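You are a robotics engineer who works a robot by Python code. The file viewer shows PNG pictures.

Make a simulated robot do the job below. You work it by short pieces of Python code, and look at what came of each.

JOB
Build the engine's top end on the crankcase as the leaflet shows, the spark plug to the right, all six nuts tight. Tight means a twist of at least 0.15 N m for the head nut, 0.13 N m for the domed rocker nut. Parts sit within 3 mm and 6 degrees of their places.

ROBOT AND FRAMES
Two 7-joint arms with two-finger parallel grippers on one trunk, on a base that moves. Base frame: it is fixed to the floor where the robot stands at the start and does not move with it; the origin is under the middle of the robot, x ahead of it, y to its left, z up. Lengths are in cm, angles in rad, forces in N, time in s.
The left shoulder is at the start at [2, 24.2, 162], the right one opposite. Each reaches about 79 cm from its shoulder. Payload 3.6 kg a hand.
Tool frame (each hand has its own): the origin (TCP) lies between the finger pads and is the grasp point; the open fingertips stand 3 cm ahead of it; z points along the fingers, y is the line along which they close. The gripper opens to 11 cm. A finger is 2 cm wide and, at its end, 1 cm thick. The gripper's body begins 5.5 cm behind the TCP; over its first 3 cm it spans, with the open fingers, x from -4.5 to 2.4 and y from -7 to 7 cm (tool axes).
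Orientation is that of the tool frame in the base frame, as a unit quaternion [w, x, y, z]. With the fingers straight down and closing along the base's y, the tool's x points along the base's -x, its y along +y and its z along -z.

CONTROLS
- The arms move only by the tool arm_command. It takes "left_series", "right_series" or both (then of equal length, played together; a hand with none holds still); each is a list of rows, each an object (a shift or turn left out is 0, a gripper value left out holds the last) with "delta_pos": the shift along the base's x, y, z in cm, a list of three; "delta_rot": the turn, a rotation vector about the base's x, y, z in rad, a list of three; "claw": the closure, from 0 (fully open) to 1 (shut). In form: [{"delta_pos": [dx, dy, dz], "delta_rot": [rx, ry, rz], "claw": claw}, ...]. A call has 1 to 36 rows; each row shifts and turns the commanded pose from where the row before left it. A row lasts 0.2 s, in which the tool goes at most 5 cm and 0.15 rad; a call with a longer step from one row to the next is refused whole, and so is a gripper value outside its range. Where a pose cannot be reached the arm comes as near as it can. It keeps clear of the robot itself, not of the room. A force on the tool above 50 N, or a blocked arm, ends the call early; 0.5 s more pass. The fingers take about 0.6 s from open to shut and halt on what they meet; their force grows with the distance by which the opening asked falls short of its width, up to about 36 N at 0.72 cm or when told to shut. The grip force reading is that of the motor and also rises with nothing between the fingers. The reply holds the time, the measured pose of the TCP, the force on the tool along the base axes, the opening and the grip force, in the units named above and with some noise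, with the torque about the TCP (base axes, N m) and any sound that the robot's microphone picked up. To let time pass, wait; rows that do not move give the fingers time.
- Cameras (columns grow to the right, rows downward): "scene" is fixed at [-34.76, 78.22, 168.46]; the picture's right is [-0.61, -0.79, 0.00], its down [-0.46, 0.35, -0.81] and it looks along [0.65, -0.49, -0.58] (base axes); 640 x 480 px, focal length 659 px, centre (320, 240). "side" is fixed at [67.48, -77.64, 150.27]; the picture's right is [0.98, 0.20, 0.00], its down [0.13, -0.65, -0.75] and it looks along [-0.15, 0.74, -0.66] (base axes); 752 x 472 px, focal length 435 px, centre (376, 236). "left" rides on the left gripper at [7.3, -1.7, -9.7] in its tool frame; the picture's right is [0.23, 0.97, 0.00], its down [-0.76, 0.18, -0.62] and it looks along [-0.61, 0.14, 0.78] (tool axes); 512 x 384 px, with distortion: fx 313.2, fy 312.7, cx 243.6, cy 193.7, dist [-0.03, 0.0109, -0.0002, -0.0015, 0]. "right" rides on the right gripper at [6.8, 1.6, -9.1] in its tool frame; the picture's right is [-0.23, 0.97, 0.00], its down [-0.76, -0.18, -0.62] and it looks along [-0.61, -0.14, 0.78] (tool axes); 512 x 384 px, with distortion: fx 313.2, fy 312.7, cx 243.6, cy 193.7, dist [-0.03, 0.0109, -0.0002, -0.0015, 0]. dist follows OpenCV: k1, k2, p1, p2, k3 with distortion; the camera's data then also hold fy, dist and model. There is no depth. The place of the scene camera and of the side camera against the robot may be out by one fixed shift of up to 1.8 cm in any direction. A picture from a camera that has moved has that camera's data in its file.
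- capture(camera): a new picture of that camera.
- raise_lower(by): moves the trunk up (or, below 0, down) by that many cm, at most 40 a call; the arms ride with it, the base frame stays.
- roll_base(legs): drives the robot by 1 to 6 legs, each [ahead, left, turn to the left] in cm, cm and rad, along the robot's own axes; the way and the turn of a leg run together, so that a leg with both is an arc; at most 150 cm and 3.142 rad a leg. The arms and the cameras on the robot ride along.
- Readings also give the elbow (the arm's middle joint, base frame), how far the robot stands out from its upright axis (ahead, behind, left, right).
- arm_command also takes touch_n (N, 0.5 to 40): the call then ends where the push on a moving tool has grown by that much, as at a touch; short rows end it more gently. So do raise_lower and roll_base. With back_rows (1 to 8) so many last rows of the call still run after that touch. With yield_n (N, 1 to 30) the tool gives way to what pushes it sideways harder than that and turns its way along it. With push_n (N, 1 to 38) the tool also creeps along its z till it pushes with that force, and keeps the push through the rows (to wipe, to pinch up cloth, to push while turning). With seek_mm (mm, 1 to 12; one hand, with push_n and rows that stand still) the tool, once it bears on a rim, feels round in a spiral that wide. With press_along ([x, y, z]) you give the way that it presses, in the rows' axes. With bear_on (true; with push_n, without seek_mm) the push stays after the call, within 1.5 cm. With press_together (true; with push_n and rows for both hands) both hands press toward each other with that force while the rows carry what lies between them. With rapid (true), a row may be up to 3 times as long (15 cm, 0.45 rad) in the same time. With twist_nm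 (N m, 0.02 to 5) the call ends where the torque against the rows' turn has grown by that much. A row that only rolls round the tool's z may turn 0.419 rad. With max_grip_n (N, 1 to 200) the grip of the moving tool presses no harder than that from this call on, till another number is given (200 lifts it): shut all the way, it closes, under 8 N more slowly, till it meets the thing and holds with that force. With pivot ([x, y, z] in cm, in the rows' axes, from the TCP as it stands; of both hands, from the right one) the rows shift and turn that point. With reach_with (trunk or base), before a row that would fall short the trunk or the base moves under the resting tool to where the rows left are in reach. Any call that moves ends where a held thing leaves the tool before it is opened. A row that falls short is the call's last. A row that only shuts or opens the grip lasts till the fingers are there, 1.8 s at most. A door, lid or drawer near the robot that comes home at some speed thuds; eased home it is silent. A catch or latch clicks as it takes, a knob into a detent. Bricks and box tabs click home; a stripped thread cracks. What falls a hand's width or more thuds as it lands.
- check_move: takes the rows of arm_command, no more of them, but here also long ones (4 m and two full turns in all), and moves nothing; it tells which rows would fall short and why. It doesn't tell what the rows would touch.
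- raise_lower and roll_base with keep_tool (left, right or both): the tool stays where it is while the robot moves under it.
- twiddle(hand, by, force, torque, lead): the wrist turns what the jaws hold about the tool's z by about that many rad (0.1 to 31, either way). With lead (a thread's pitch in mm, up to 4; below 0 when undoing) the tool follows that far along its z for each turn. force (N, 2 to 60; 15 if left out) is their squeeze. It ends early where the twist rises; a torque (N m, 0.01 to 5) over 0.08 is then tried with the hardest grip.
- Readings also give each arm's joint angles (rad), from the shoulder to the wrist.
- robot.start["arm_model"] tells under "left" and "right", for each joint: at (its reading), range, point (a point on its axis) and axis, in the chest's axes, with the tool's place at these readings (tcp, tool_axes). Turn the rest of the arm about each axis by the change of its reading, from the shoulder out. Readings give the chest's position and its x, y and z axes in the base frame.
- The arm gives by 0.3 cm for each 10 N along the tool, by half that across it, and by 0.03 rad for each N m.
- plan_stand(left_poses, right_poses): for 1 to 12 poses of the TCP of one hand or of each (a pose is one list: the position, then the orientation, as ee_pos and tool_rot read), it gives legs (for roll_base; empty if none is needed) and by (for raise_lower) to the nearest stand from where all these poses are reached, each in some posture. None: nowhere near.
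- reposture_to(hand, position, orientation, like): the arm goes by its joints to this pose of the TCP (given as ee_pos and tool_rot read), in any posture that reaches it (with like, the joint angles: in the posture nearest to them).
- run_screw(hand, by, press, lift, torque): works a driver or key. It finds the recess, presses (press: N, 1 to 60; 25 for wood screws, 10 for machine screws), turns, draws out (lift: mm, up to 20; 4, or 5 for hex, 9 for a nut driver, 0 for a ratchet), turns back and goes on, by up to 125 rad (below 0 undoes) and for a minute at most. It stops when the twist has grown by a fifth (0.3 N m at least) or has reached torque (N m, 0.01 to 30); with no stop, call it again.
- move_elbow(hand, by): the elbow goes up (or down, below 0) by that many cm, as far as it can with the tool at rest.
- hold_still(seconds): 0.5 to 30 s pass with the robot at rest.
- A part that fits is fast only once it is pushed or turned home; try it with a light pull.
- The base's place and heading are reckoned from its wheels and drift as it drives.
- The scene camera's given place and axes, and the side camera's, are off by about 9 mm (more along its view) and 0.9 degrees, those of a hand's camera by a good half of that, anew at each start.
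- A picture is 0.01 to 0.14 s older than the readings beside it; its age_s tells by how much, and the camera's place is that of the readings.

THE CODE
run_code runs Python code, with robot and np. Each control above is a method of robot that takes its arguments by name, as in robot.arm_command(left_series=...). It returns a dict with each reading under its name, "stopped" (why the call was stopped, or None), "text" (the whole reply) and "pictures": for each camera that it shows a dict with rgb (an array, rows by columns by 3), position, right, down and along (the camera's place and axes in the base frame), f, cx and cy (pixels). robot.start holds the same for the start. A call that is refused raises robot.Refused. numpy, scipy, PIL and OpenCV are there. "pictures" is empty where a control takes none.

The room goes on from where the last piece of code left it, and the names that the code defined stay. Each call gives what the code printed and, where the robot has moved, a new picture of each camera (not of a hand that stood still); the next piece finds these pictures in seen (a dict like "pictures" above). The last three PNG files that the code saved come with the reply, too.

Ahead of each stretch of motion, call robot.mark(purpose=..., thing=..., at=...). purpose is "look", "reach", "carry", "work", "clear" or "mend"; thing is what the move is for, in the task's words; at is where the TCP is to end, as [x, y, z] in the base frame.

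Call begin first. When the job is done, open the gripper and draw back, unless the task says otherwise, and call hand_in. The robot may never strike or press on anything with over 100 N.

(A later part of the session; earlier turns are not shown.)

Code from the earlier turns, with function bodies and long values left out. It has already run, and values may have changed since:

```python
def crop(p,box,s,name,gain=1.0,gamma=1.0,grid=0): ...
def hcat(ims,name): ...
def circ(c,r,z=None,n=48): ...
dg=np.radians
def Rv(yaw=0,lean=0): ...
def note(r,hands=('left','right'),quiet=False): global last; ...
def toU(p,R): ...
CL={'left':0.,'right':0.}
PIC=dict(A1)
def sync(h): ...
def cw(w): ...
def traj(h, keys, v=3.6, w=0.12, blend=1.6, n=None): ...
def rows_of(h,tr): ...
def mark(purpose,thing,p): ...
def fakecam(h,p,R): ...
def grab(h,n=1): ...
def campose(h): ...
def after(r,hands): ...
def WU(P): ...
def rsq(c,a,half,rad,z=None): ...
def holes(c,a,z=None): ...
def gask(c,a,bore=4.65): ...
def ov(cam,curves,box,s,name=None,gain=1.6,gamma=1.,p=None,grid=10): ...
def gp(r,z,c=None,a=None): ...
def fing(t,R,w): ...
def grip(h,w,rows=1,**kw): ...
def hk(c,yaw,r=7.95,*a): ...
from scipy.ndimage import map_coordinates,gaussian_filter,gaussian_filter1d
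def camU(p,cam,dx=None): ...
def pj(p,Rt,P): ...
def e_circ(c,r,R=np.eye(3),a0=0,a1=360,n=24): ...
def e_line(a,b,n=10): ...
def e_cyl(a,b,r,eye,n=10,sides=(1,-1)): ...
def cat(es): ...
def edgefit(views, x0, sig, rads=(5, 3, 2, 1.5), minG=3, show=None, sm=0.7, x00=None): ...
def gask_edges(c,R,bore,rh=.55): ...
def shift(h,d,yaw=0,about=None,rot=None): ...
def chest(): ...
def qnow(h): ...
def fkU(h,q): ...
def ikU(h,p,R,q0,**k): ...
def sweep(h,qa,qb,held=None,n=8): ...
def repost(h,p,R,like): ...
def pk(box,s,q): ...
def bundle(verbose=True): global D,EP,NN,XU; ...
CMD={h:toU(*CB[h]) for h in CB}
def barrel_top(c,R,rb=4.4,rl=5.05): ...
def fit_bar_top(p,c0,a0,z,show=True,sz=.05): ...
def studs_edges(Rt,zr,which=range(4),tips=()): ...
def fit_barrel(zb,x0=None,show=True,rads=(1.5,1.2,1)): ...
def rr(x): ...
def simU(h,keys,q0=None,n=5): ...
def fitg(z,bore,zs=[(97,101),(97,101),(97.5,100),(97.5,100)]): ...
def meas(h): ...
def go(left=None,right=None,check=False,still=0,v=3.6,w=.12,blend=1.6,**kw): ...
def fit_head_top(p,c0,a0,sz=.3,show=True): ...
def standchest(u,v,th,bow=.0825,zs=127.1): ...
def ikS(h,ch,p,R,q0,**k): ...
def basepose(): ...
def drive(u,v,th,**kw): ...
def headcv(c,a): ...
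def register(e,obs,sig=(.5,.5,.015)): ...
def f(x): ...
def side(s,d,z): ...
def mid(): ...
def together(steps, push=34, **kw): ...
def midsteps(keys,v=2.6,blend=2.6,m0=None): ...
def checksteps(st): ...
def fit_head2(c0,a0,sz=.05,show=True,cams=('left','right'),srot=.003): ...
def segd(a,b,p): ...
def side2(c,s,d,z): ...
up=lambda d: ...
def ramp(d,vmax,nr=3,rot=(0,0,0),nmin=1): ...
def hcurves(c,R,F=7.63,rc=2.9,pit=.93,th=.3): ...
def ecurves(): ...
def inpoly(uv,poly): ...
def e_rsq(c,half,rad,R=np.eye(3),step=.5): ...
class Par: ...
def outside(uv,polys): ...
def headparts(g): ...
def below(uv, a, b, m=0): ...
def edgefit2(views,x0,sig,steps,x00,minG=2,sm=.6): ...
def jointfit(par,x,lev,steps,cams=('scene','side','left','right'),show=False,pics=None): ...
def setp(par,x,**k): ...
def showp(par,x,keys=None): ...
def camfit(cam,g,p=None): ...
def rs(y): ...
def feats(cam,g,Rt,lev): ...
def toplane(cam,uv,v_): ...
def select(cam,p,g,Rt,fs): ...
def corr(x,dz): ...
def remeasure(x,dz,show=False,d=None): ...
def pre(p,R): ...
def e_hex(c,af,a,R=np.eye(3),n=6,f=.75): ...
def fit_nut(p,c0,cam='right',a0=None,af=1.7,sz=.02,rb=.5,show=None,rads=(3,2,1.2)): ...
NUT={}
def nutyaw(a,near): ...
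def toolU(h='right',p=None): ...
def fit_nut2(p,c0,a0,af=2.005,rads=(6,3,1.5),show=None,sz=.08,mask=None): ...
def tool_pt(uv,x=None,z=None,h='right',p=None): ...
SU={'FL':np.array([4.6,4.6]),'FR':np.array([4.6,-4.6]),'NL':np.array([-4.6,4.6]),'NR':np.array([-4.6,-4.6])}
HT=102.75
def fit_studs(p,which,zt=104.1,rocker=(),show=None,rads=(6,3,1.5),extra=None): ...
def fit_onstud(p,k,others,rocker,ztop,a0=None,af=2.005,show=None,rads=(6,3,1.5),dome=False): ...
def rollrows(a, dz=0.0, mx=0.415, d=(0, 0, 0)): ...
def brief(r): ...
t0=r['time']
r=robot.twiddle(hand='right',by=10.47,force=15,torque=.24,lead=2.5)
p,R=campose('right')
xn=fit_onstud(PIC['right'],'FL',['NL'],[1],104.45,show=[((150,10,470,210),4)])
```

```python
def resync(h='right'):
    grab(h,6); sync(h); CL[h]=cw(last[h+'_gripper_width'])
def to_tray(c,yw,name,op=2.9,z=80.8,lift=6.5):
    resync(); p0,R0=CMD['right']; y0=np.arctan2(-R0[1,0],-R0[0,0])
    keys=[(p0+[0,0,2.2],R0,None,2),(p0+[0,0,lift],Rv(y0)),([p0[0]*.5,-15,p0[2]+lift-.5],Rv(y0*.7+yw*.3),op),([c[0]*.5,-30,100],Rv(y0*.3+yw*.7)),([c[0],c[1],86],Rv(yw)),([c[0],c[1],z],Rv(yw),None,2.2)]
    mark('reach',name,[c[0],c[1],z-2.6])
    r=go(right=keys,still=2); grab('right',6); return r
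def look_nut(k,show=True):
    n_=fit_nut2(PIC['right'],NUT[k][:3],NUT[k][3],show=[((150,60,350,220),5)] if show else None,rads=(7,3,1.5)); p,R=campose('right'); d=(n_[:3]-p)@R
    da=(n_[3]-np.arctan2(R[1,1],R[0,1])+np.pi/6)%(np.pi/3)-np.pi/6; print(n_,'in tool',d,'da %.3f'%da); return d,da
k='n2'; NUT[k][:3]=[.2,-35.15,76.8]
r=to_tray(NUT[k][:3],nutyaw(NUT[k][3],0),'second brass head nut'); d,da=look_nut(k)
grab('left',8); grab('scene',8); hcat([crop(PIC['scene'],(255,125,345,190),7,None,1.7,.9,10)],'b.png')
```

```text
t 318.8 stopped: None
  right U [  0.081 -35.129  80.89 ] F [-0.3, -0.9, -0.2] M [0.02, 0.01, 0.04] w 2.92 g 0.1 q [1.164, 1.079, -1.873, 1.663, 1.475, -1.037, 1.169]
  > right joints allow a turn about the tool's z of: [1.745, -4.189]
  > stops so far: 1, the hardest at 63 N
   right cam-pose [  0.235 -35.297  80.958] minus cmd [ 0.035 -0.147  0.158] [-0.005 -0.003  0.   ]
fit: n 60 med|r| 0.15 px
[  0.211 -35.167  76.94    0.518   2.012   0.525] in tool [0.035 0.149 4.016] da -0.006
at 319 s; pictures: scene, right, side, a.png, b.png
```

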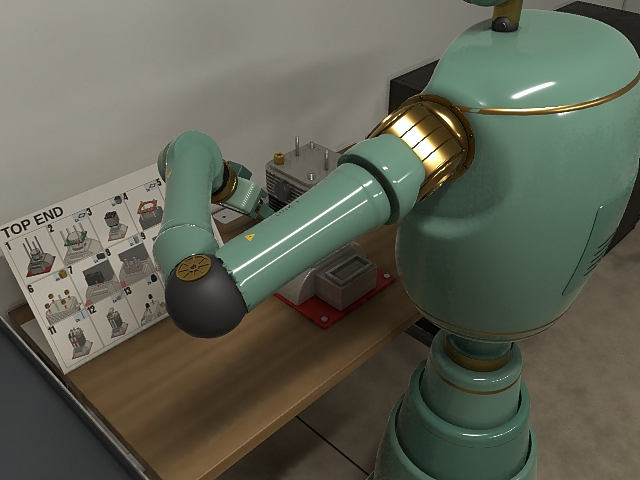

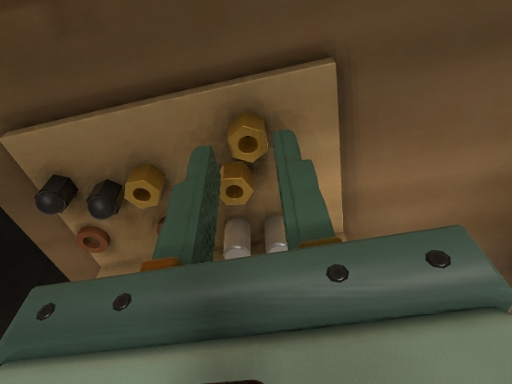

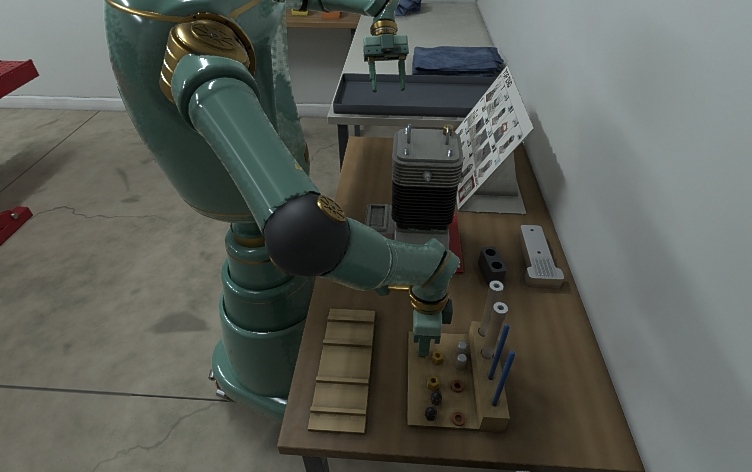

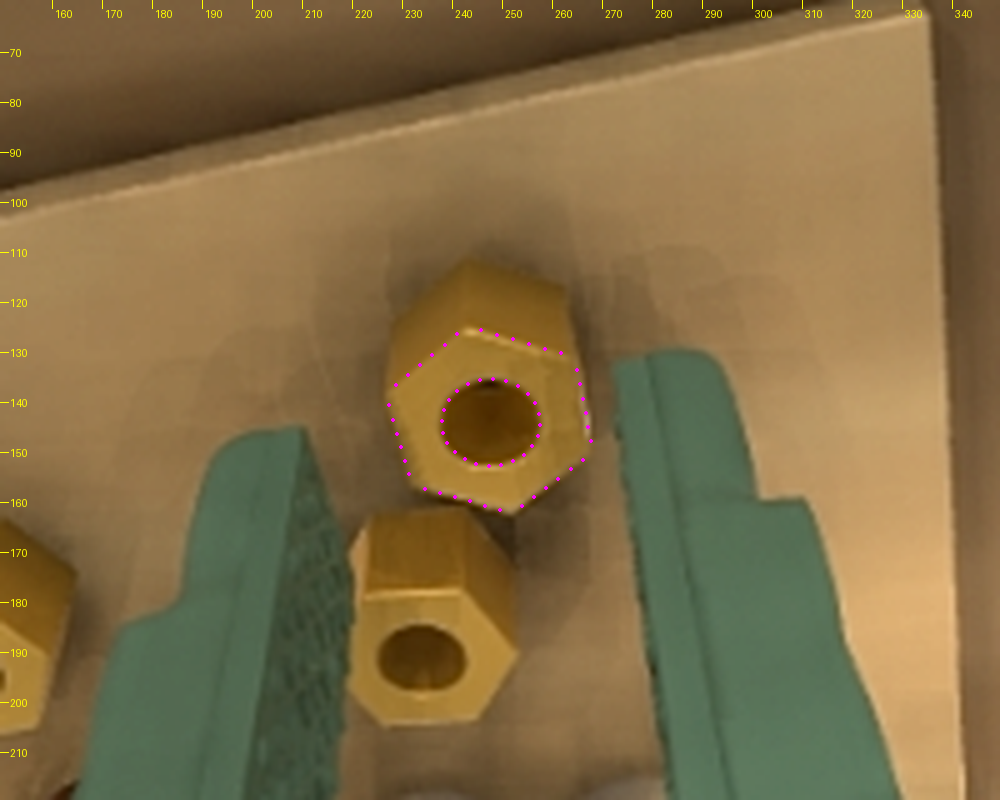

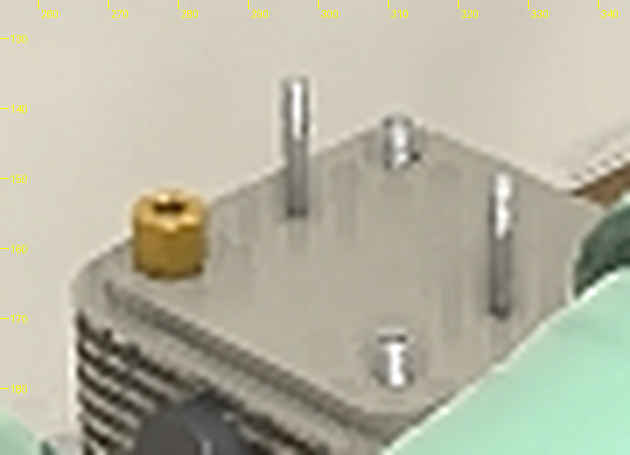

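```python
def take_nut(d,da,ztool=1.5,w=1.6):
    p,R=campose('right'); tg=shift('right',R@[d[0]-.03,d[1]-.03,d[2]-ztool],yaw=da)
    go(right=[(tg[0]+[0,0,1.4],tg[1],None,1.2),(tg[0],tg[1],None,1.2)],blend=1)
    r=grip('right',w); grab('right',6); p,R=campose('right')
    n=fit_nut2(PIC['right'],p+R@[.03,.03,ztool],np.arctan2(R[1,1],R[0,1]),sz=.15,rads=(4,2,1.5)); e=(n[:3]-p)@R; print('nut in hand',e); return e
def to_stud(k,yaw,name,z=110.8):
    s=SU[k]; p0,R0=CMD['right']; y0=np.arctan2(-R0[1,0],-R0[0,0])
    keys=[(p0+[0,0,6],R0,None,2.6),([p0[0]*.5+s[0]*.2,-31,103],Rv(y0*.7+yaw*.3)),([s[0]*.7,s[1]-13,z+2.2],Rv(y0*.2+yaw*.8)),([s[0],s[1]-1,z+2],Rv(yaw)),([s[0],s[1],z],Rv(yaw),None,1.8)]
    mark('carry',name,[s[0],s[1],z-4]); r=go(right=keys,still=2); grab('right',8); return r
EN=take_nut(d,da)
if abs(EN[0])<.2 and last['right_grasp_force']>8:
    r=to_stud('NR',dg(90),'second brass head nut to the near right stud')
    crop(PIC['right'],(0,0,512,280),2.6,'a.png',1.6,.9,20)
```

```text
t 319.8 stopped: None
  right U [ -0.037 -35.113  78.41 ] F [1.3, -0.4, 0.9] M [-0.02, 0.01, -0.04] w 2.92 g 0.1 q [1.11, 1.028, -1.871, 1.581, 1.452, -0.977, 1.148]
  > right joints allow a turn about the tool's z of: [1.745, -4.189]
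  > stops so far: 1, the hardest at 63 N
   right cam-pose [  0.195 -35.21   78.401] minus cmd [-0.008 -0.167  0.118] [-0.004 -0.004 -0.002]
t 320.4 stopped: None
  right U [ -0.018 -35.045  78.35 ] F [-0.1, 0.0, 1.8] M [0.0, -0.01, 0.0] w 1.97 g 18.1 q [1.11, 1.028, -1.871, 1.581, 1.45, -0.977, 1.15]
  > right joints allow a turn about the tool's z of: [1.745, -4.189]
  > stops so far: 1, the hardest at 63 N
   right cam-pose [  0.119 -35.038  78.283] minus cmd [-0.084  0.005 -0.   ] [-0.004  0.    -0.003]
fit: n 54 med|r| 0.16 px
nut in hand [0.027 0.028 1.488]
t 325.4 stopped: None
  right U [ -4.633  -4.593 110.84 ] F [-0.5, -0.4, -0.2] M [-0.01, -0.01, 0.01] w 1.93 g 16.9 q [1.752, 0.461, -1.62, 2.037, 2.243, -1.85, 0.726]
  > right joints allow a turn about the tool's z of: [3.316, -4.363]
  > stops so far: 1, the hardest at 63 N
   right cam-pose [ -4.684  -4.406 110.788] minus cmd [-0.084  0.194 -0.012] [ 0.     0.003 -0.003]
at 325 s; pictures: scene, right, side, a.png
```

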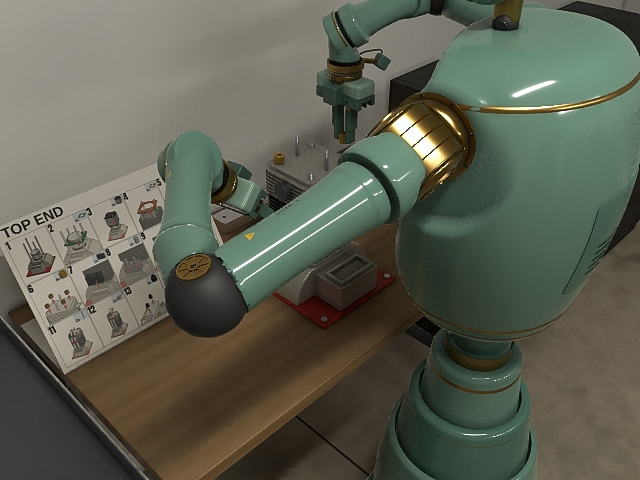

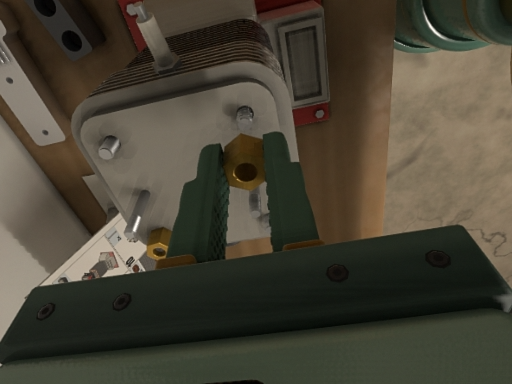

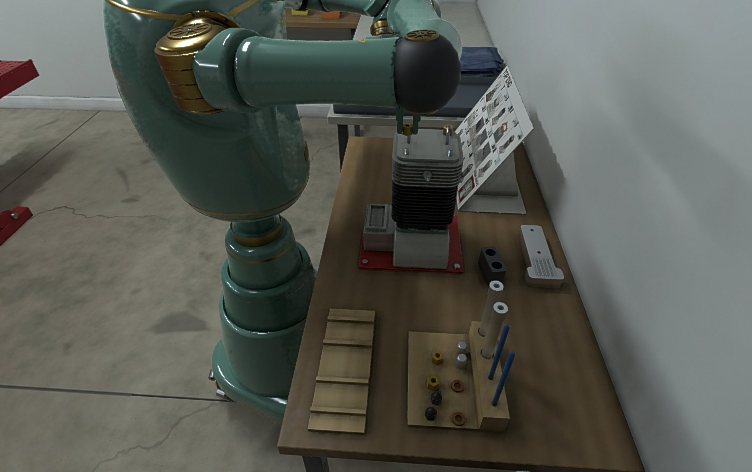

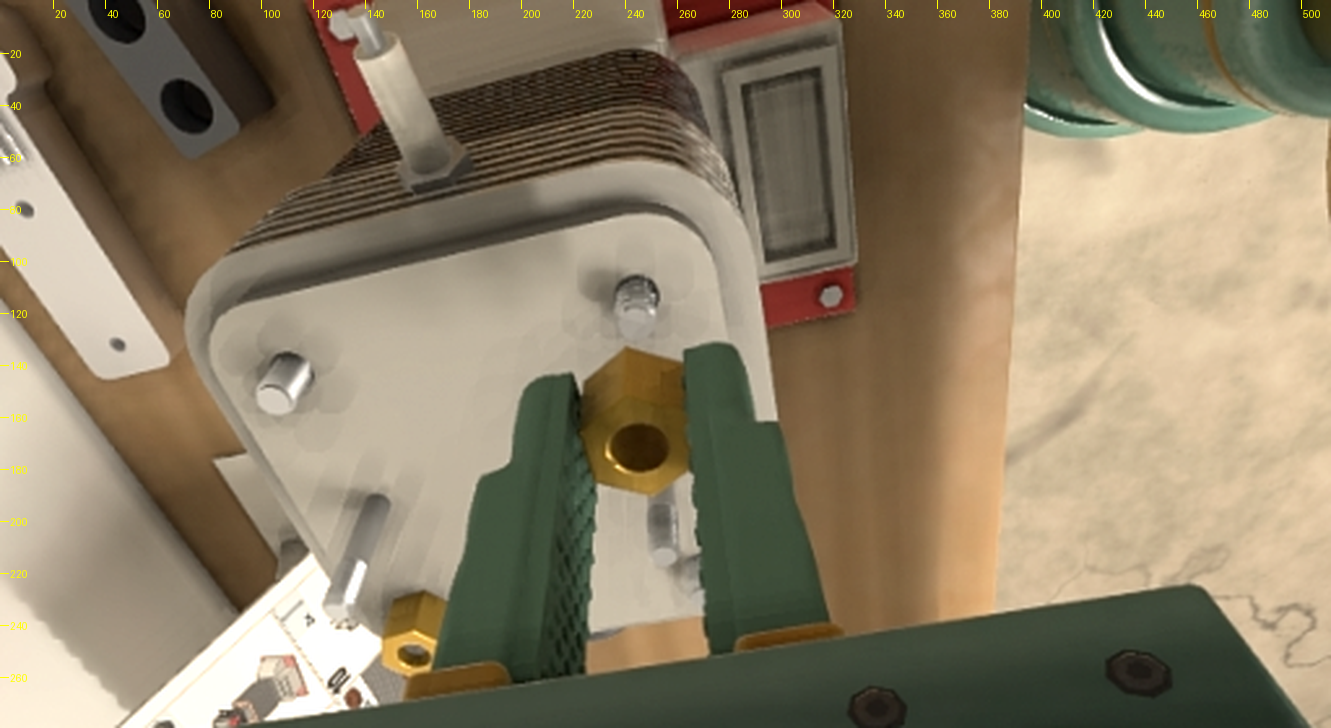

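```python
def fit_cam(p,which,rocker=(),nuts=(),show=None,rads=(6,3,1.5),x0=None):
    R0,eye=camU(p,'right')
    def f(x):
        Rt=camU(p,'right',np.r_[x[:3],0,0,x[3]]); es=[]
        for k in which:
            s=SU[k]; a=np.degrees(np.arctan2(eye[1]-s[1],eye[0]-s[0]))
            es+=[e_circ([s[0],s[1],104.18],.4,a0=a+90,a1=a+270,n=12),e_circ([s[0]-.02,s[1]-.045,HT],.55,a0=a-70,a1=a+70,n=9)]+e_cyl([s[0],s[1],HT+.3],[s[0],s[1],103.9],.486,Rt[1],n=5)
        for sg in rocker:
            s=np.array([4.2*sg-.02,-.045]); a=np.degrees(np.arctan2(eye[1]-s[1],eye[0]-s[0]))
            es+=[e_circ([s[0],s[1],106.96],.396,a0=a+80,a1=a+280,n=12),e_circ([s[0],s[1],HT],.4,a0=a-70,a1=a+70,n=9)]+e_cyl([s[0],s[1],HT+.3],[s[0],s[1],105],.4,Rt[1],n=5)
        for k in nuts: es+=[e_circ([SU[k][0],SU[k][1],104.6],.525,n=20)]
        return (Rt,)+cat(es)
    x,sd=edgefit([(p,f)],[0,0,.1,0] if x0 is None else x0,[.3,.3,.15,.004],rads=rads,minG=1.5,show=show); return x
def aim(k,e,which,rocker=(),nuts=(),show=((60,60,330,260),4)):
    x=fit_cam(PIC['right'],which,rocker,nuts,show=[show] if show else None); p,R=campose('right'); pt=p+x[:3]; nb=pt+R@[e[0],e[1],e[2]+1.85]
    print('dx',x,'tcp true',pt,'nut bottom',nb); return np.r_[SU[k]-nb[:2],0],nb[2]
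dd,zb=aim('NR',EN,['NR','FR'],[1])
```

```text
fit: n 88 med|r| 0.36 px
dx [ 0.049 -0.195 -0.069 -0.001] tcp true [ -4.635  -4.601 110.719] nut bottom [ -4.674  -4.626 107.381]
at 325 s; pictures: a.png
```

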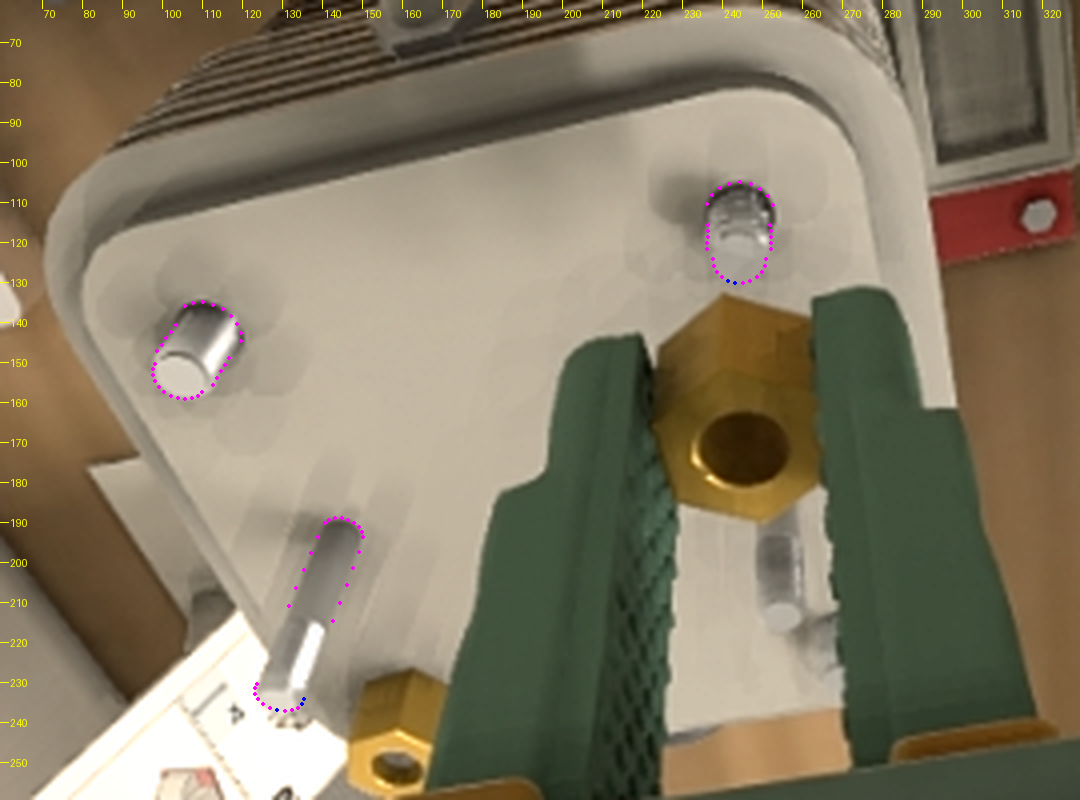

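```python
def set_on(dd,depth,name,touch=4,slow=.5):
    tg=shift('right',dd); mark('carry',name,tg[0]+[0,0,-depth]); z0=campose('right')[0][2]
    r=go(right=[(tg[0]+[0,0,-1],tg[1],None,.5),(tg[0]+[0,0,-depth+slow+.3],tg[1],None,.5),(tg[0]+[0,0,-depth-.6],tg[1],None,.15)],blend=1,touch_n=touch)
    grab('right',8); print('went down',z0-campose('right')[0][2],'expected',depth); return r
r=set_on(dd,zb-103.6,'second brass head nut onto the stud')
xn=fit_onstud(PIC['right'],'NR',['FR'],[1],105.4,show=[((0,100,330,290),3.8)]); print(xn)
```

```text
t 329.4 stopped: stopped in row 17 (right hand): the force on the tool changed by as much as was asked; the commanded pose now lies on the row's line, as far along as the tool got
  right U [ -4.634  -4.452 106.64 ] F [-1.7, -1.6, 1.1] M [0.02, 0.0, -0.05] w 1.93 g 17.5 q [1.656, 0.457, -1.655, 2.033, 2.114, -1.808, 0.709]
  > right joints allow a turn about the tool's z of: [3.142, -4.189]
  > stops so far: 1, the hardest at 63 N
  > stopped in row 17 (right hand): the force on the tool changed by as much as was asked; the commanded pose now lies on the row's line, as far along as the tool got
   right cam-pose [ -4.578  -4.625 106.867] minus cmd [-0.052 -0.051  0.447] [-0.001  0.003 -0.001]
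  cmd reset to [ -4.526  -4.574 106.753]
went down 3.9212837427837 expected 3.7805256713711515
fit: n 79 med|r| 0.22 px
nut top z 105.050 tcp true [ -4.548  -4.778 106.794] nut in tool [-0.18   0.047  1.744] hex-tool 0.034
[  0.031  -0.154  -0.073   0.006 105.05    3.175   0.001   0.001]
at 329 s; pictures: scene, right, side, a.png
```

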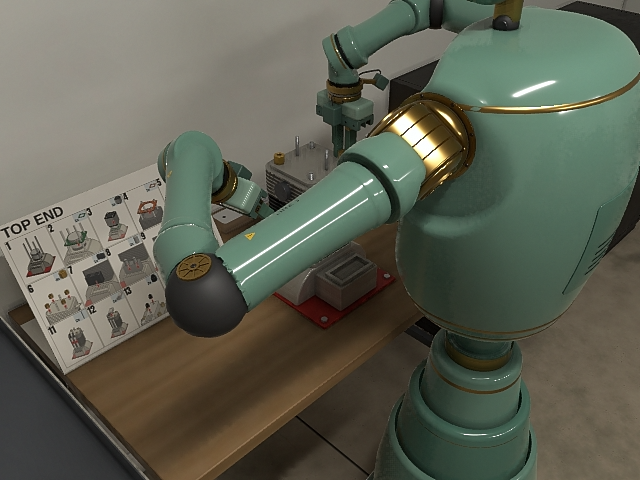

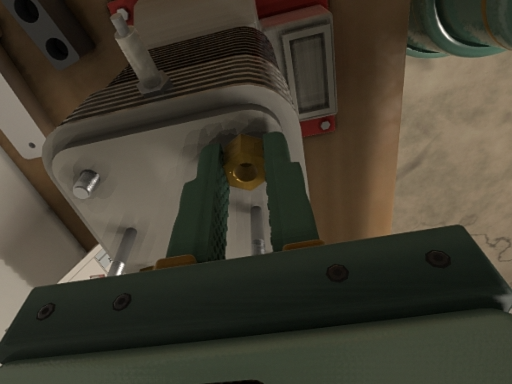

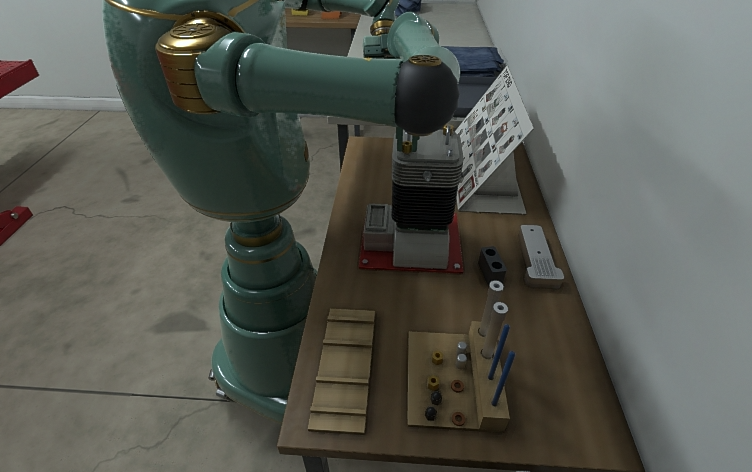

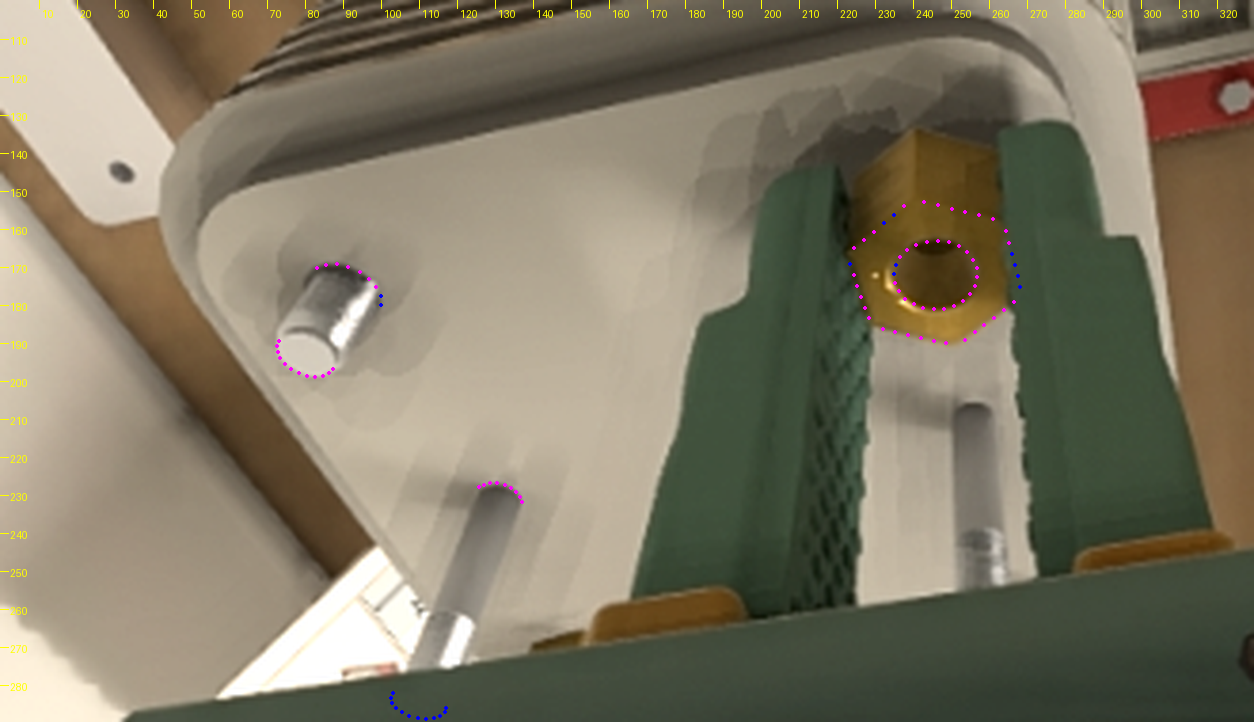

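```python
def stroke(a,pitch=.17,mx=.415,tw=.12):
    r=brief(robot.arm_command(right_series=rollrows(a,-pitch*a/(2*np.pi),mx),twist_nm=tw)); return r
def regrip(a,wo=2.9,wc=1.72,dz=0):
    rows=[dict(delta_pos=[0,0,0],claw=cw(wo))]+rollrows(-a,dz)
    if wc: rows+=[dict(delta_pos=[0,0,0],claw=cw(wc))]
    return brief(robot.arm_command(right_series=rows))
def gauge(p=None,show=True,ztool=1.5):
    # depth of the stud's top below the nut's top, seen in the bore
    p=p or grab('right',8); o,R=campose('right'); n=fit_nut2(p,o+R@[.03,.03,ztool],np.arctan2(R[1,1],R[0,1]),sz=.15,rads=(5,2,1.5)); Rt=camU(p,'right')
    eye=Rt[1]; a=np.degrees(np.arctan2(eye[1]-n[1],eye[0]-n[0])); im=gaussian_filter(p['rgb'].astype(float),(.6,.6,0)); gm=np.sqrt(sum(np.gradient(im[...,k],axis=ax)**2 for k in range(3) for ax in (0,1)))
    ds=np.arange(.3,1.3,.01); sc=[]
    for d_ in ds:
        uv=pj(p,Rt,e_circ(n[:3]-[0,0,d_],.42,a0=a+150,a1=a+210,n=9)[0]); sc.append(map_coordinates(gm,[uv[:,1],uv[:,0]],order=3).mean())
    d_=ds[np.argmax(sc)]; print('nut in tool',(n[:3]-o)@R,'top z',n[2],'stud depth %.2f (score %.1f)'%(d_,max(sc)))
    if show: ov('right',[circ(n[:3]-[0,0,d_],.42)],(205,135,285,205),10,'a.png',2.0)
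    return d_
mark('work','second brass head nut: run it down',CMD['right'][0]+[0,0,-.6])
r=stroke(np.pi-.35,mx=.3)
for i in range(2):
    if r['stopped']: break
    r=regrip(5*np.pi/3); r=stroke(5*np.pi/3)
gauge()
```

```text
t 332.0 stop None U [ -4.58  -4.42 106.56] F [-3.1, 5.0, -3.5] M [0.2, 0.07, -0.04] w 1.93 g 18.0 q [2.297, 0.166, -2.349, 2.037, 2.272, -0.916, 3.016] []
t 337.2 stop None U [ -4.63  -4.51 106.71] F [-2.6, 1.0, -1.0] M [0.01, -0.03, -0.03] w 1.97 g 10.4 q [1.552, 0.461, -1.541, 2.033, 2.126, -1.948, -1.677] []
t 340.4 stop None U [ -4.58  -4.53 106.49] F [0.1, 3.3, 2.9] M [0.12, 0.06, 0.03] w 1.96 g 10.5 q [2.29, 0.166, -2.356, 2.037, 2.257, -0.908, 3.019] []
t 344.5 stop None U [ -4.64  -4.54 106.53] F [-1.8, 0.8, 1.4] M [0.03, -0.05, 0.03] w 1.96 g 10.4 q [1.553, 0.463, -1.541, 2.039, 2.124, -1.95, -1.672] []
t 347.8 stop None U [ -4.75  -4.52 106.36] F [-2.2, 3.7, 0.7] M [0.07, 0.1, -0.02] w 1.96 g 10.4 q [2.285, 0.168, -2.354, 2.039, 2.246, -0.909, 3.03] []
fit: n 57 med|r| 0.26 px
nut in tool [ 0.064 -0.028  1.572] top z 104.86063700304757 stud depth 1.29 (score 14.0)
at 348 s; pictures: scene, right, side, a.png
```

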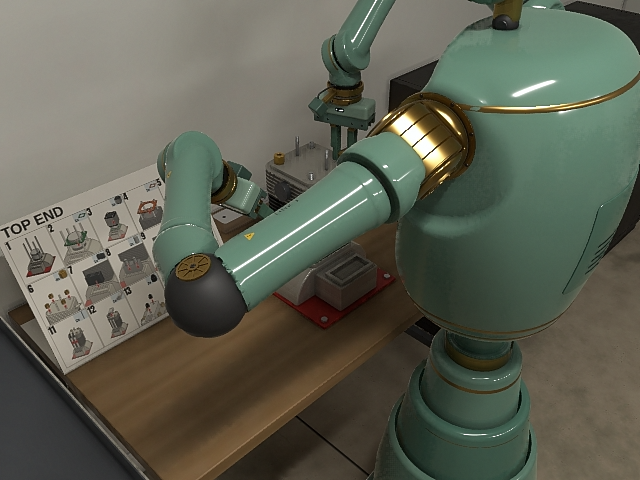

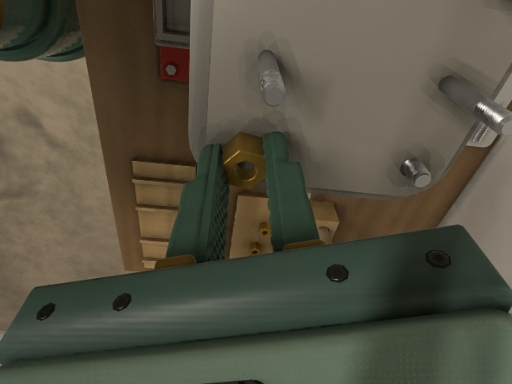

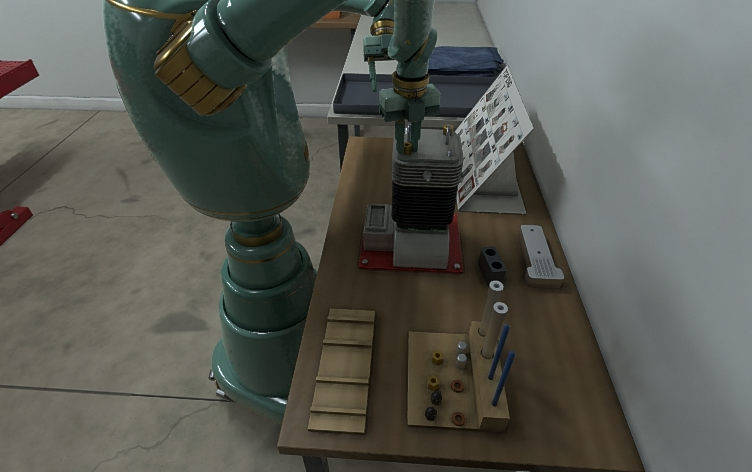

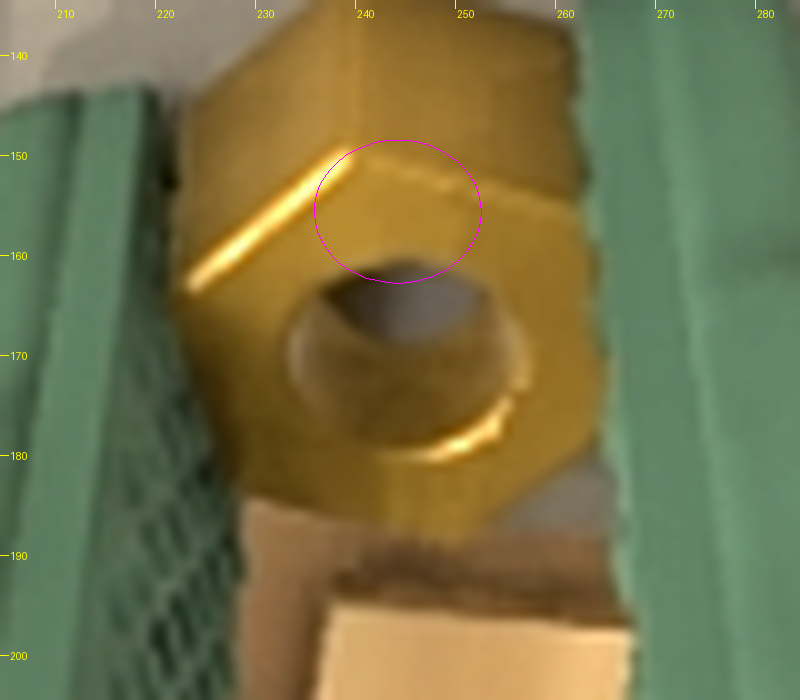

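```python
def gauge(p=None,show=True,ztool=1.5):
    p=p or grab('right',8); o,R=campose('right'); n=fit_nut2(p,o+R@[.03,.03,ztool],np.arctan2(R[1,1],R[0,1]),sz=.15,rads=(5,2,1.5)); Rt=camU(p,'right')
    eye=Rt[1]; a=np.degrees(np.arctan2(eye[1]-n[1],eye[0]-n[0])); im=gaussian_filter(p['rgb'].astype(float),(.6,.6,0)); ch=im[...,2]/(im.sum(2)+10)
    ds=np.arange(.15,1.25,.01); sc=np.array([map_coordinates(ch,pj(p,Rt,e_circ(n[:3]-[0,0,d_],.44,a0=a+160,a1=a+200,n=7)[0])[:,::-1].T,order=3).mean() for d_ in ds])
    gr=np.gradient(sc); d_=ds[np.argmax(gr)]; print('nut in tool',(n[:3]-o)@R,'top z %.2f'%n[2],'stud depth %.2f (score %.4f)'%(d_,gr.max()))
    if show: ov('right',[circ(n[:3]-[0,0,d_],.44)],(205,135,285,205),8,'a.png',2.0)
    return d_
gauge(PIC['right'],False)
r=regrip(2*np.pi); r=stroke(5*np.pi/3,.2); gauge()
```

```text
fit: n 57 med|r| 0.26 px
nut in tool [ 0.064 -0.028  1.572] top z 104.86 stud depth 0.72 (score 0.0042)
t 352.6 stop None U [ -4.73  -4.54 106.41] F [-0.6, -0.8, 1.3] M [-0.03, 0.0, -0.01] w 1.96 g 10.2 q [1.403, 0.447, -1.391, 2.032, 2.154, -2.152, -2.63] []
t 355.9 stop None U [ -4.51  -4.41 106.24] F [-0.9, 1.2, 0.6] M [0.05, 0.02, -0.01] w 1.97 g 11.1 q [2.128, 0.291, -2.183, 2.033, 2.149, -1.143, 2.143] []
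fit: n 60 med|r| 0.15 px
nut in tool [0.059 0.001 1.558] top z 104.74 stud depth 0.61 (score 0.0074)
at 356 s; pictures: scene, right, side, a.png
```

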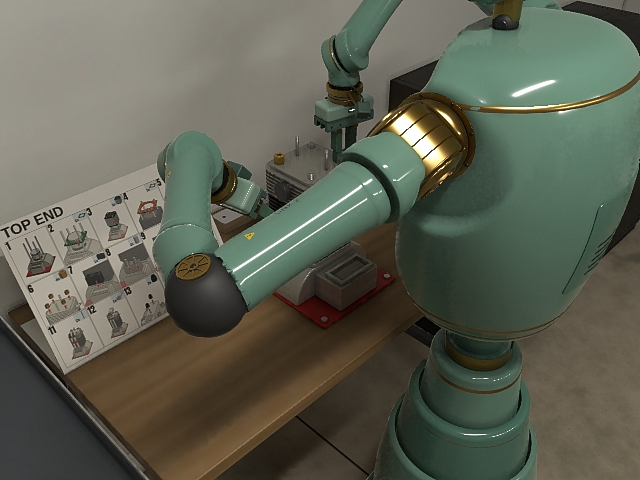

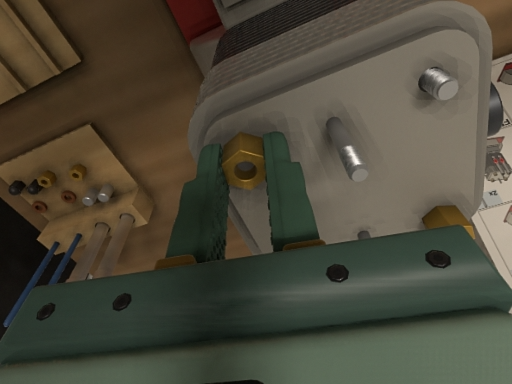

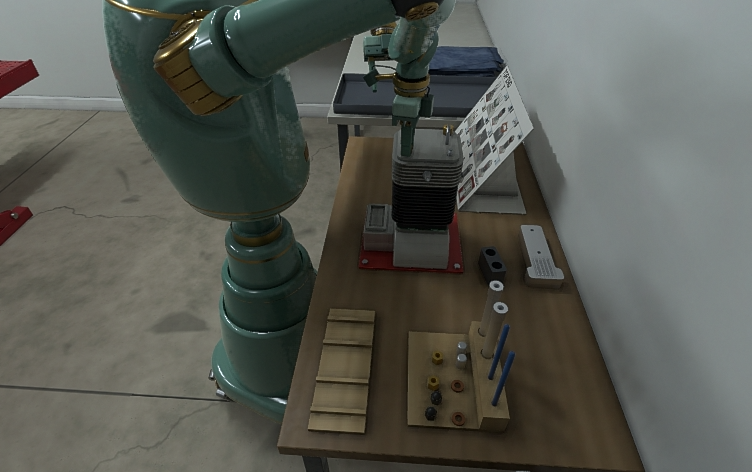

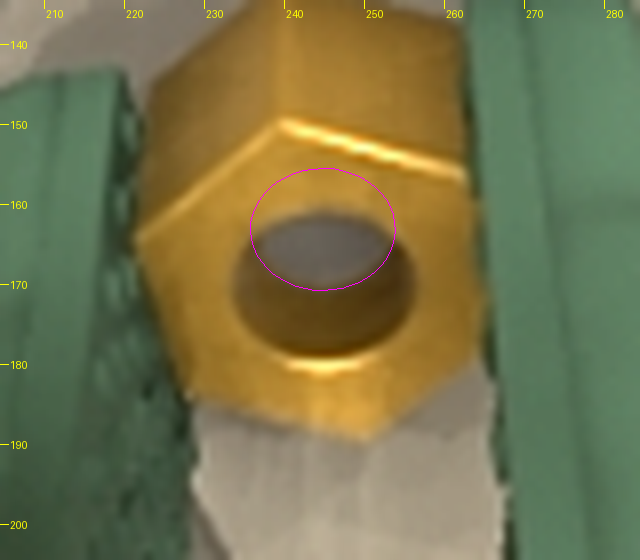

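```python
def finish(back=2*np.pi/3,by=12.57,tq=.24,lead=1.5,wo=3.0,dz=0):
    if back: regrip(back,wo,None,dz)
    t0=last['time']; r=robot.twiddle(hand='right',by=by,force=15,torque=tq,lead=lead); note(r,['right']); print('dt',r['time']-t0); return r
r=finish(); gauge()
```

```text
t 358.0 stop None U [ -4.6   -4.62 106.24] F [0.3, -0.3, 0.2] M [0.02, 0.02, 0.02] w 2.94 g 0.1 q [1.834, 0.426, -1.866, 2.035, 2.091, -1.557, 0.244] []
t 417.9 stopped: the twist at the wrist rose to the torque asked for
  right U [ -4.699  -4.413 105.92 ] F [-0.5, -0.3, -0.7] M [0.01, 0.05, 0.01] w 3.19 g 0.1 q [1.599, 0.457, -1.623, 2.032, 2.086, -1.85, -1.749]
  > stops so far: 1, the hardest at 63 N
  > fingers rolled: 10.926
  > strokes: 9
  > stopped: the twist at the wrist rose to the torque asked for
dt 59.89999999999998
fit: n 51 med|r| 0.36 px
nut in tool [ 0.116 -0.007  1.245] top z 104.65 stud depth 0.61 (score 0.0035)
at 418 s; pictures: scene, right, side, a.png
```

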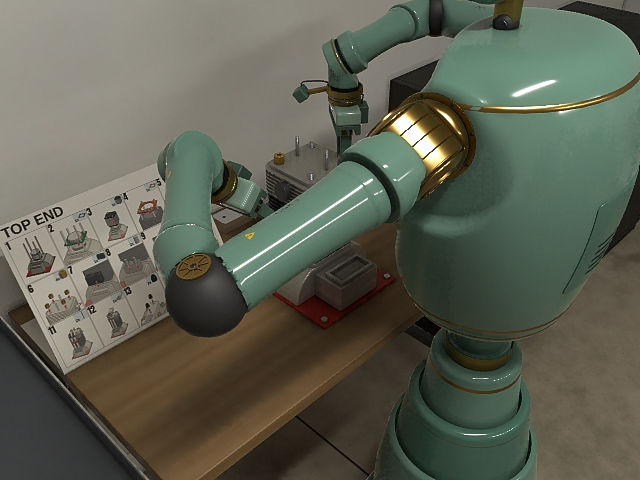

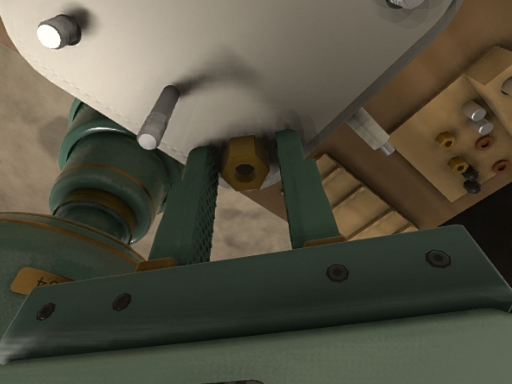

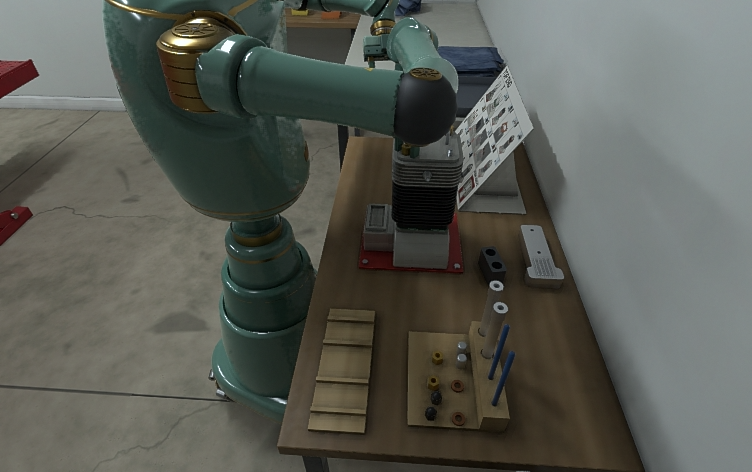

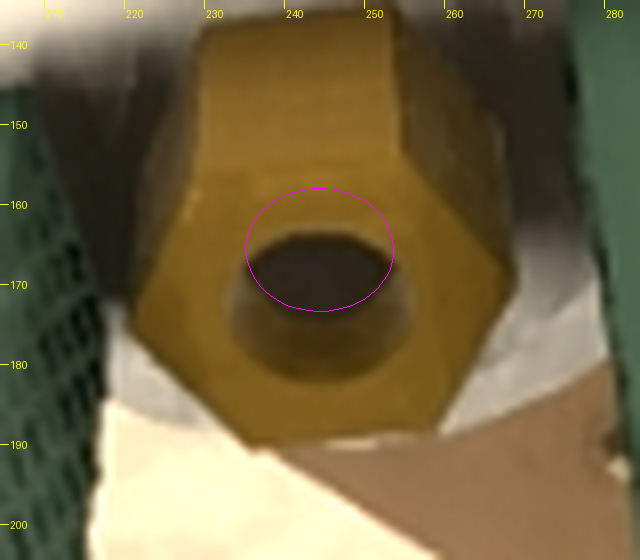

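```python
def hexoff(ztool=1.4,af=2.005):
    p=grab('right',8); o,R=campose('right'); c=o+R@[.05,0,ztool]; a_t=np.arctan2(R[1,1],R[0,1]); Rt=camU(p,'right')
    im=gaussian_filter(p['rgb'].astype(float).sum(2),.7); gy,gx=np.gradient(im); gm=np.hypot(gx,gy); best=(0,)
    for dx in np.arange(-.15,.16,.05):
        for dy in np.arange(-.15,.16,.05):
            for a in np.arange(-30,30,3):
                cc=c+R@[dx,dy,0]; uv=pj(p,Rt,cat([e_hex(cc,af,a_t+dg(a)),e_circ(cc,.525,n=12)])[0]); s=np.sqrt(map_coordinates(gm,[uv[:,1],uv[:,0]],order=1)).mean()
                if s>best[0]: best=(s,cc,a)
    n=fit_nut2(p,best[1],a_t+dg(best[2]),sz=.15,rads=(2,1.5,1.2),show=[((205,130,285,205),8)]); da=(n[3]-a_t+np.pi/6)%(np.pi/3)-np.pi/6; e=(n[:3]-o)@R
    print('hex - tool (ccw +) %.3f'%da,'in tool',e); return da,e
da,e=hexoff(1.3)
```

```text
fit: n 56 med|r| 0.14 px
hex - tool (ccw +) 0.442 in tool [ 0.038 -0.022  1.368]
at 418 s; pictures: a.png
```

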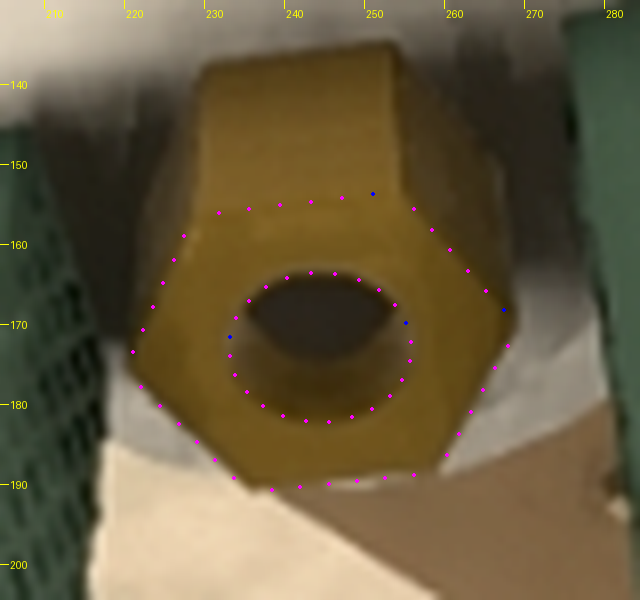

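```python
mark('work','second brass head nut: check that it is tight',campose('right')[0])
o,R=campose('right'); y0=np.arctan2(R[1,1],R[0,1])+da
r=brief(robot.arm_command(right_series=rollrows(np.pi/3-da,.2,.3)+[dict(delta_pos=[0,0,0],claw=1.0)]))
def yawnow(): grab('right',6); o,R=campose('right'); return np.arctan2(R[1,1],R[0,1])
ya=yawnow()
r=brief(robot.arm_command(right_series=[dict(delta_pos=[0,0,0],delta_rot=[0,0,-.025])]*16,twist_nm=.22)); print(r['text'][-330:])
yb=yawnow(); print('hand turned',ya-yb); 
da2,e=hexoff(1.55); print('nut turned cw',(y0-(yb+da2)+np.pi/6)%(np.pi/3)-np.pi/6)
```

```text
t 419.5 stop None U [ -4.57  -4.41 106.12] F [-0.3, 0.9, 0.1] M [-0.07, 0.2, -0.04] w 1.9 g 35.7 q [1.684, 0.45, -1.709, 2.03, 2.086, -1.74, -1.192] []
t 420.4 stop stopped in row 2 (right hand): the torque grew by the amount asked; the commanded pose is now the measured one U [ -4.58  -4.42 106.12] F [0.2, 2.7, 1.7] M [0.16, 0.05, -0.01] w 1.9 g 35.9 q [1.686, 0.452, -1.71, 2.032, 2.086, -1.738, -1.182] []
-1.12, 0.27]
stands out: [46.9, 29.6, 61.1, 41.2]
chest position: [22.32, -0.37, 128.24]
chest axes: [[0.9619, 0.2626, -0.0763], [-0.2634, 0.9647, -0.0004], [0.0735, 0.0205, 0.9971]]
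stops so far: 1, the hardest at 63 N
stopped in row 2 (right hand): the torque grew by the amount asked; the commanded pose is now the measured one
hand turned 0.008984824850977402
fit: n 49 med|r| 0.22 px
hex - tool (ccw +) -0.031 in tool [-0.024  0.     1.561]
nut turned cw 0.04242918709978627
at 420 s; pictures: scene, right, side, a.png
```

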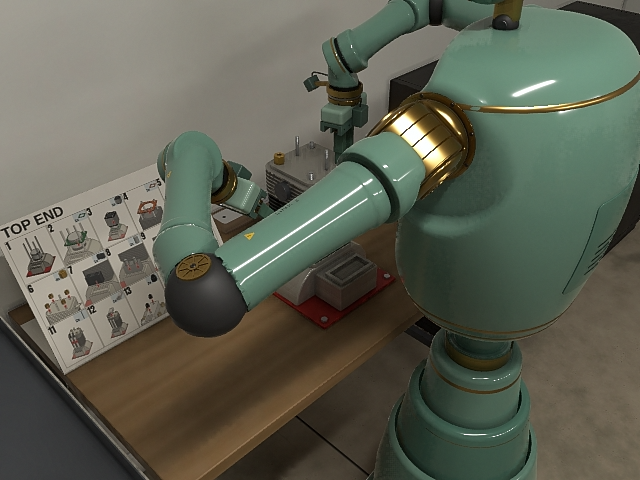

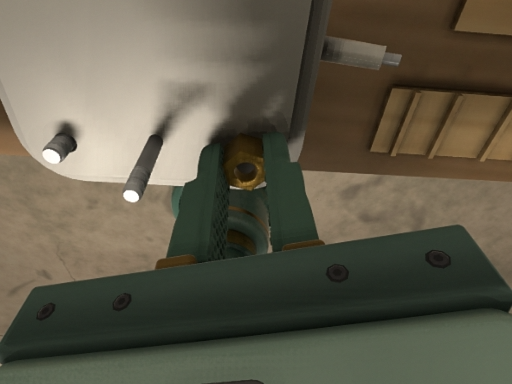

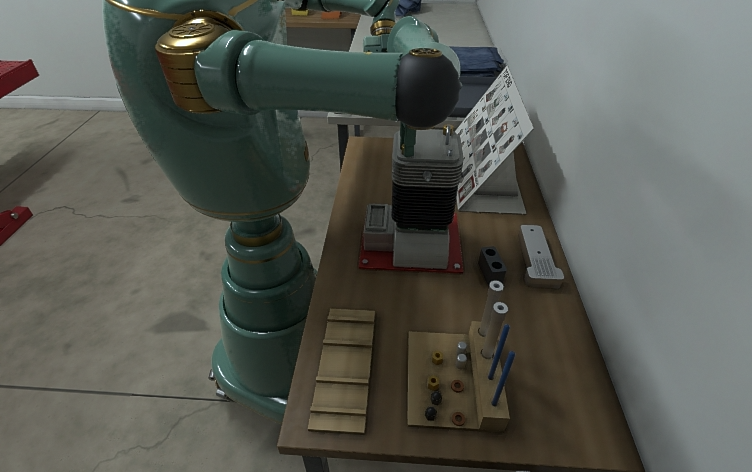

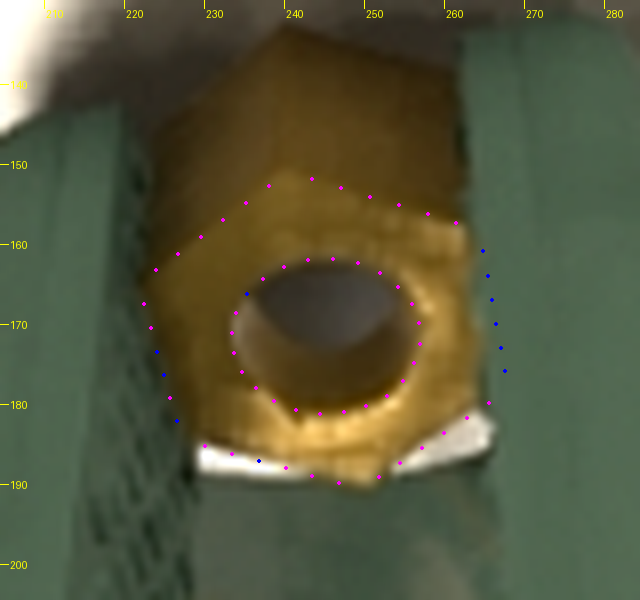

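```python
mark('clear','second brass head nut',campose('right')[0]+[0,0,6])
r=brief(robot.arm_command(right_series=[dict(delta_pos=[0,0,0],claw=cw(2.9))]))
def to_tray(c,yw,name,op=2.9,z=80.8,lift=6.5):
    resync(); CL['right']=cw(op); p0,R0=CMD['right']; y0=np.arctan2(-R0[1,0],-R0[0,0]); q7=last['right_joint angles'][6]
    y0+=2*np.pi*np.round(((dg(120)-q7)-y0)/(2*np.pi)); mix=lambda s:Rv(y0+(yw-y0)*s)
    keys=[(p0+[0,0,2.2],R0,None,2),(p0+[0,0,lift],mix(.1)),([p0[0]*.5,-16,p0[2]+lift-.5],mix(.4),op),([c[0]*.5,-30,100],mix(.75)),([c[0],c[1],86],Rv(yw)),([c[0],c[1],z],Rv(yw),None,2.2)]
    mark('reach',name,[c[0],c[1],z-2.6])
    r=go(right=keys,still=2,w=.14); grab('right',6); return r
k='n1'; NUT[k][:3]=[3.17,-36.62,76.85]
r=to_tray(NUT[k][:3],nutyaw(NUT[k][3],dg(20)),'third brass head nut'); d,da=look_nut(k)
```

```text
t 421.0 stop None U [ -4.67  -4.48 106.09] F [-0.1, 0.2, -0.5] M [0.01, 0.01, 0.0] w 2.92 g 0.1 q [1.686, 0.452, -1.71, 2.032, 2.086, -1.738, -1.183] []
t 426.9 stopped: None
  right U [  3.211 -36.553  80.84 ] F [0.2, -0.4, -0.3] M [0.0, -0.04, 0.03] w 2.92 g 0.1 q [1.319, 0.986, -2.093, 1.491, 1.641, -0.906, 0.618]
  > right joints allow a turn about the tool's z of: [2.443, -3.491]
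  > stops so far: 1, the hardest at 63 N
   right cam-pose [  3.155 -36.746  80.725] minus cmd [-0.015 -0.126 -0.075] [0.    0.005 0.004]
fit: n 59 med|r| 0.12 px
[  3.002 -36.674  76.878   0.892   2.008   0.526] in tool [0.096 0.116 3.848] da -0.015
at 427 s; pictures: scene, right, side, a.png
```

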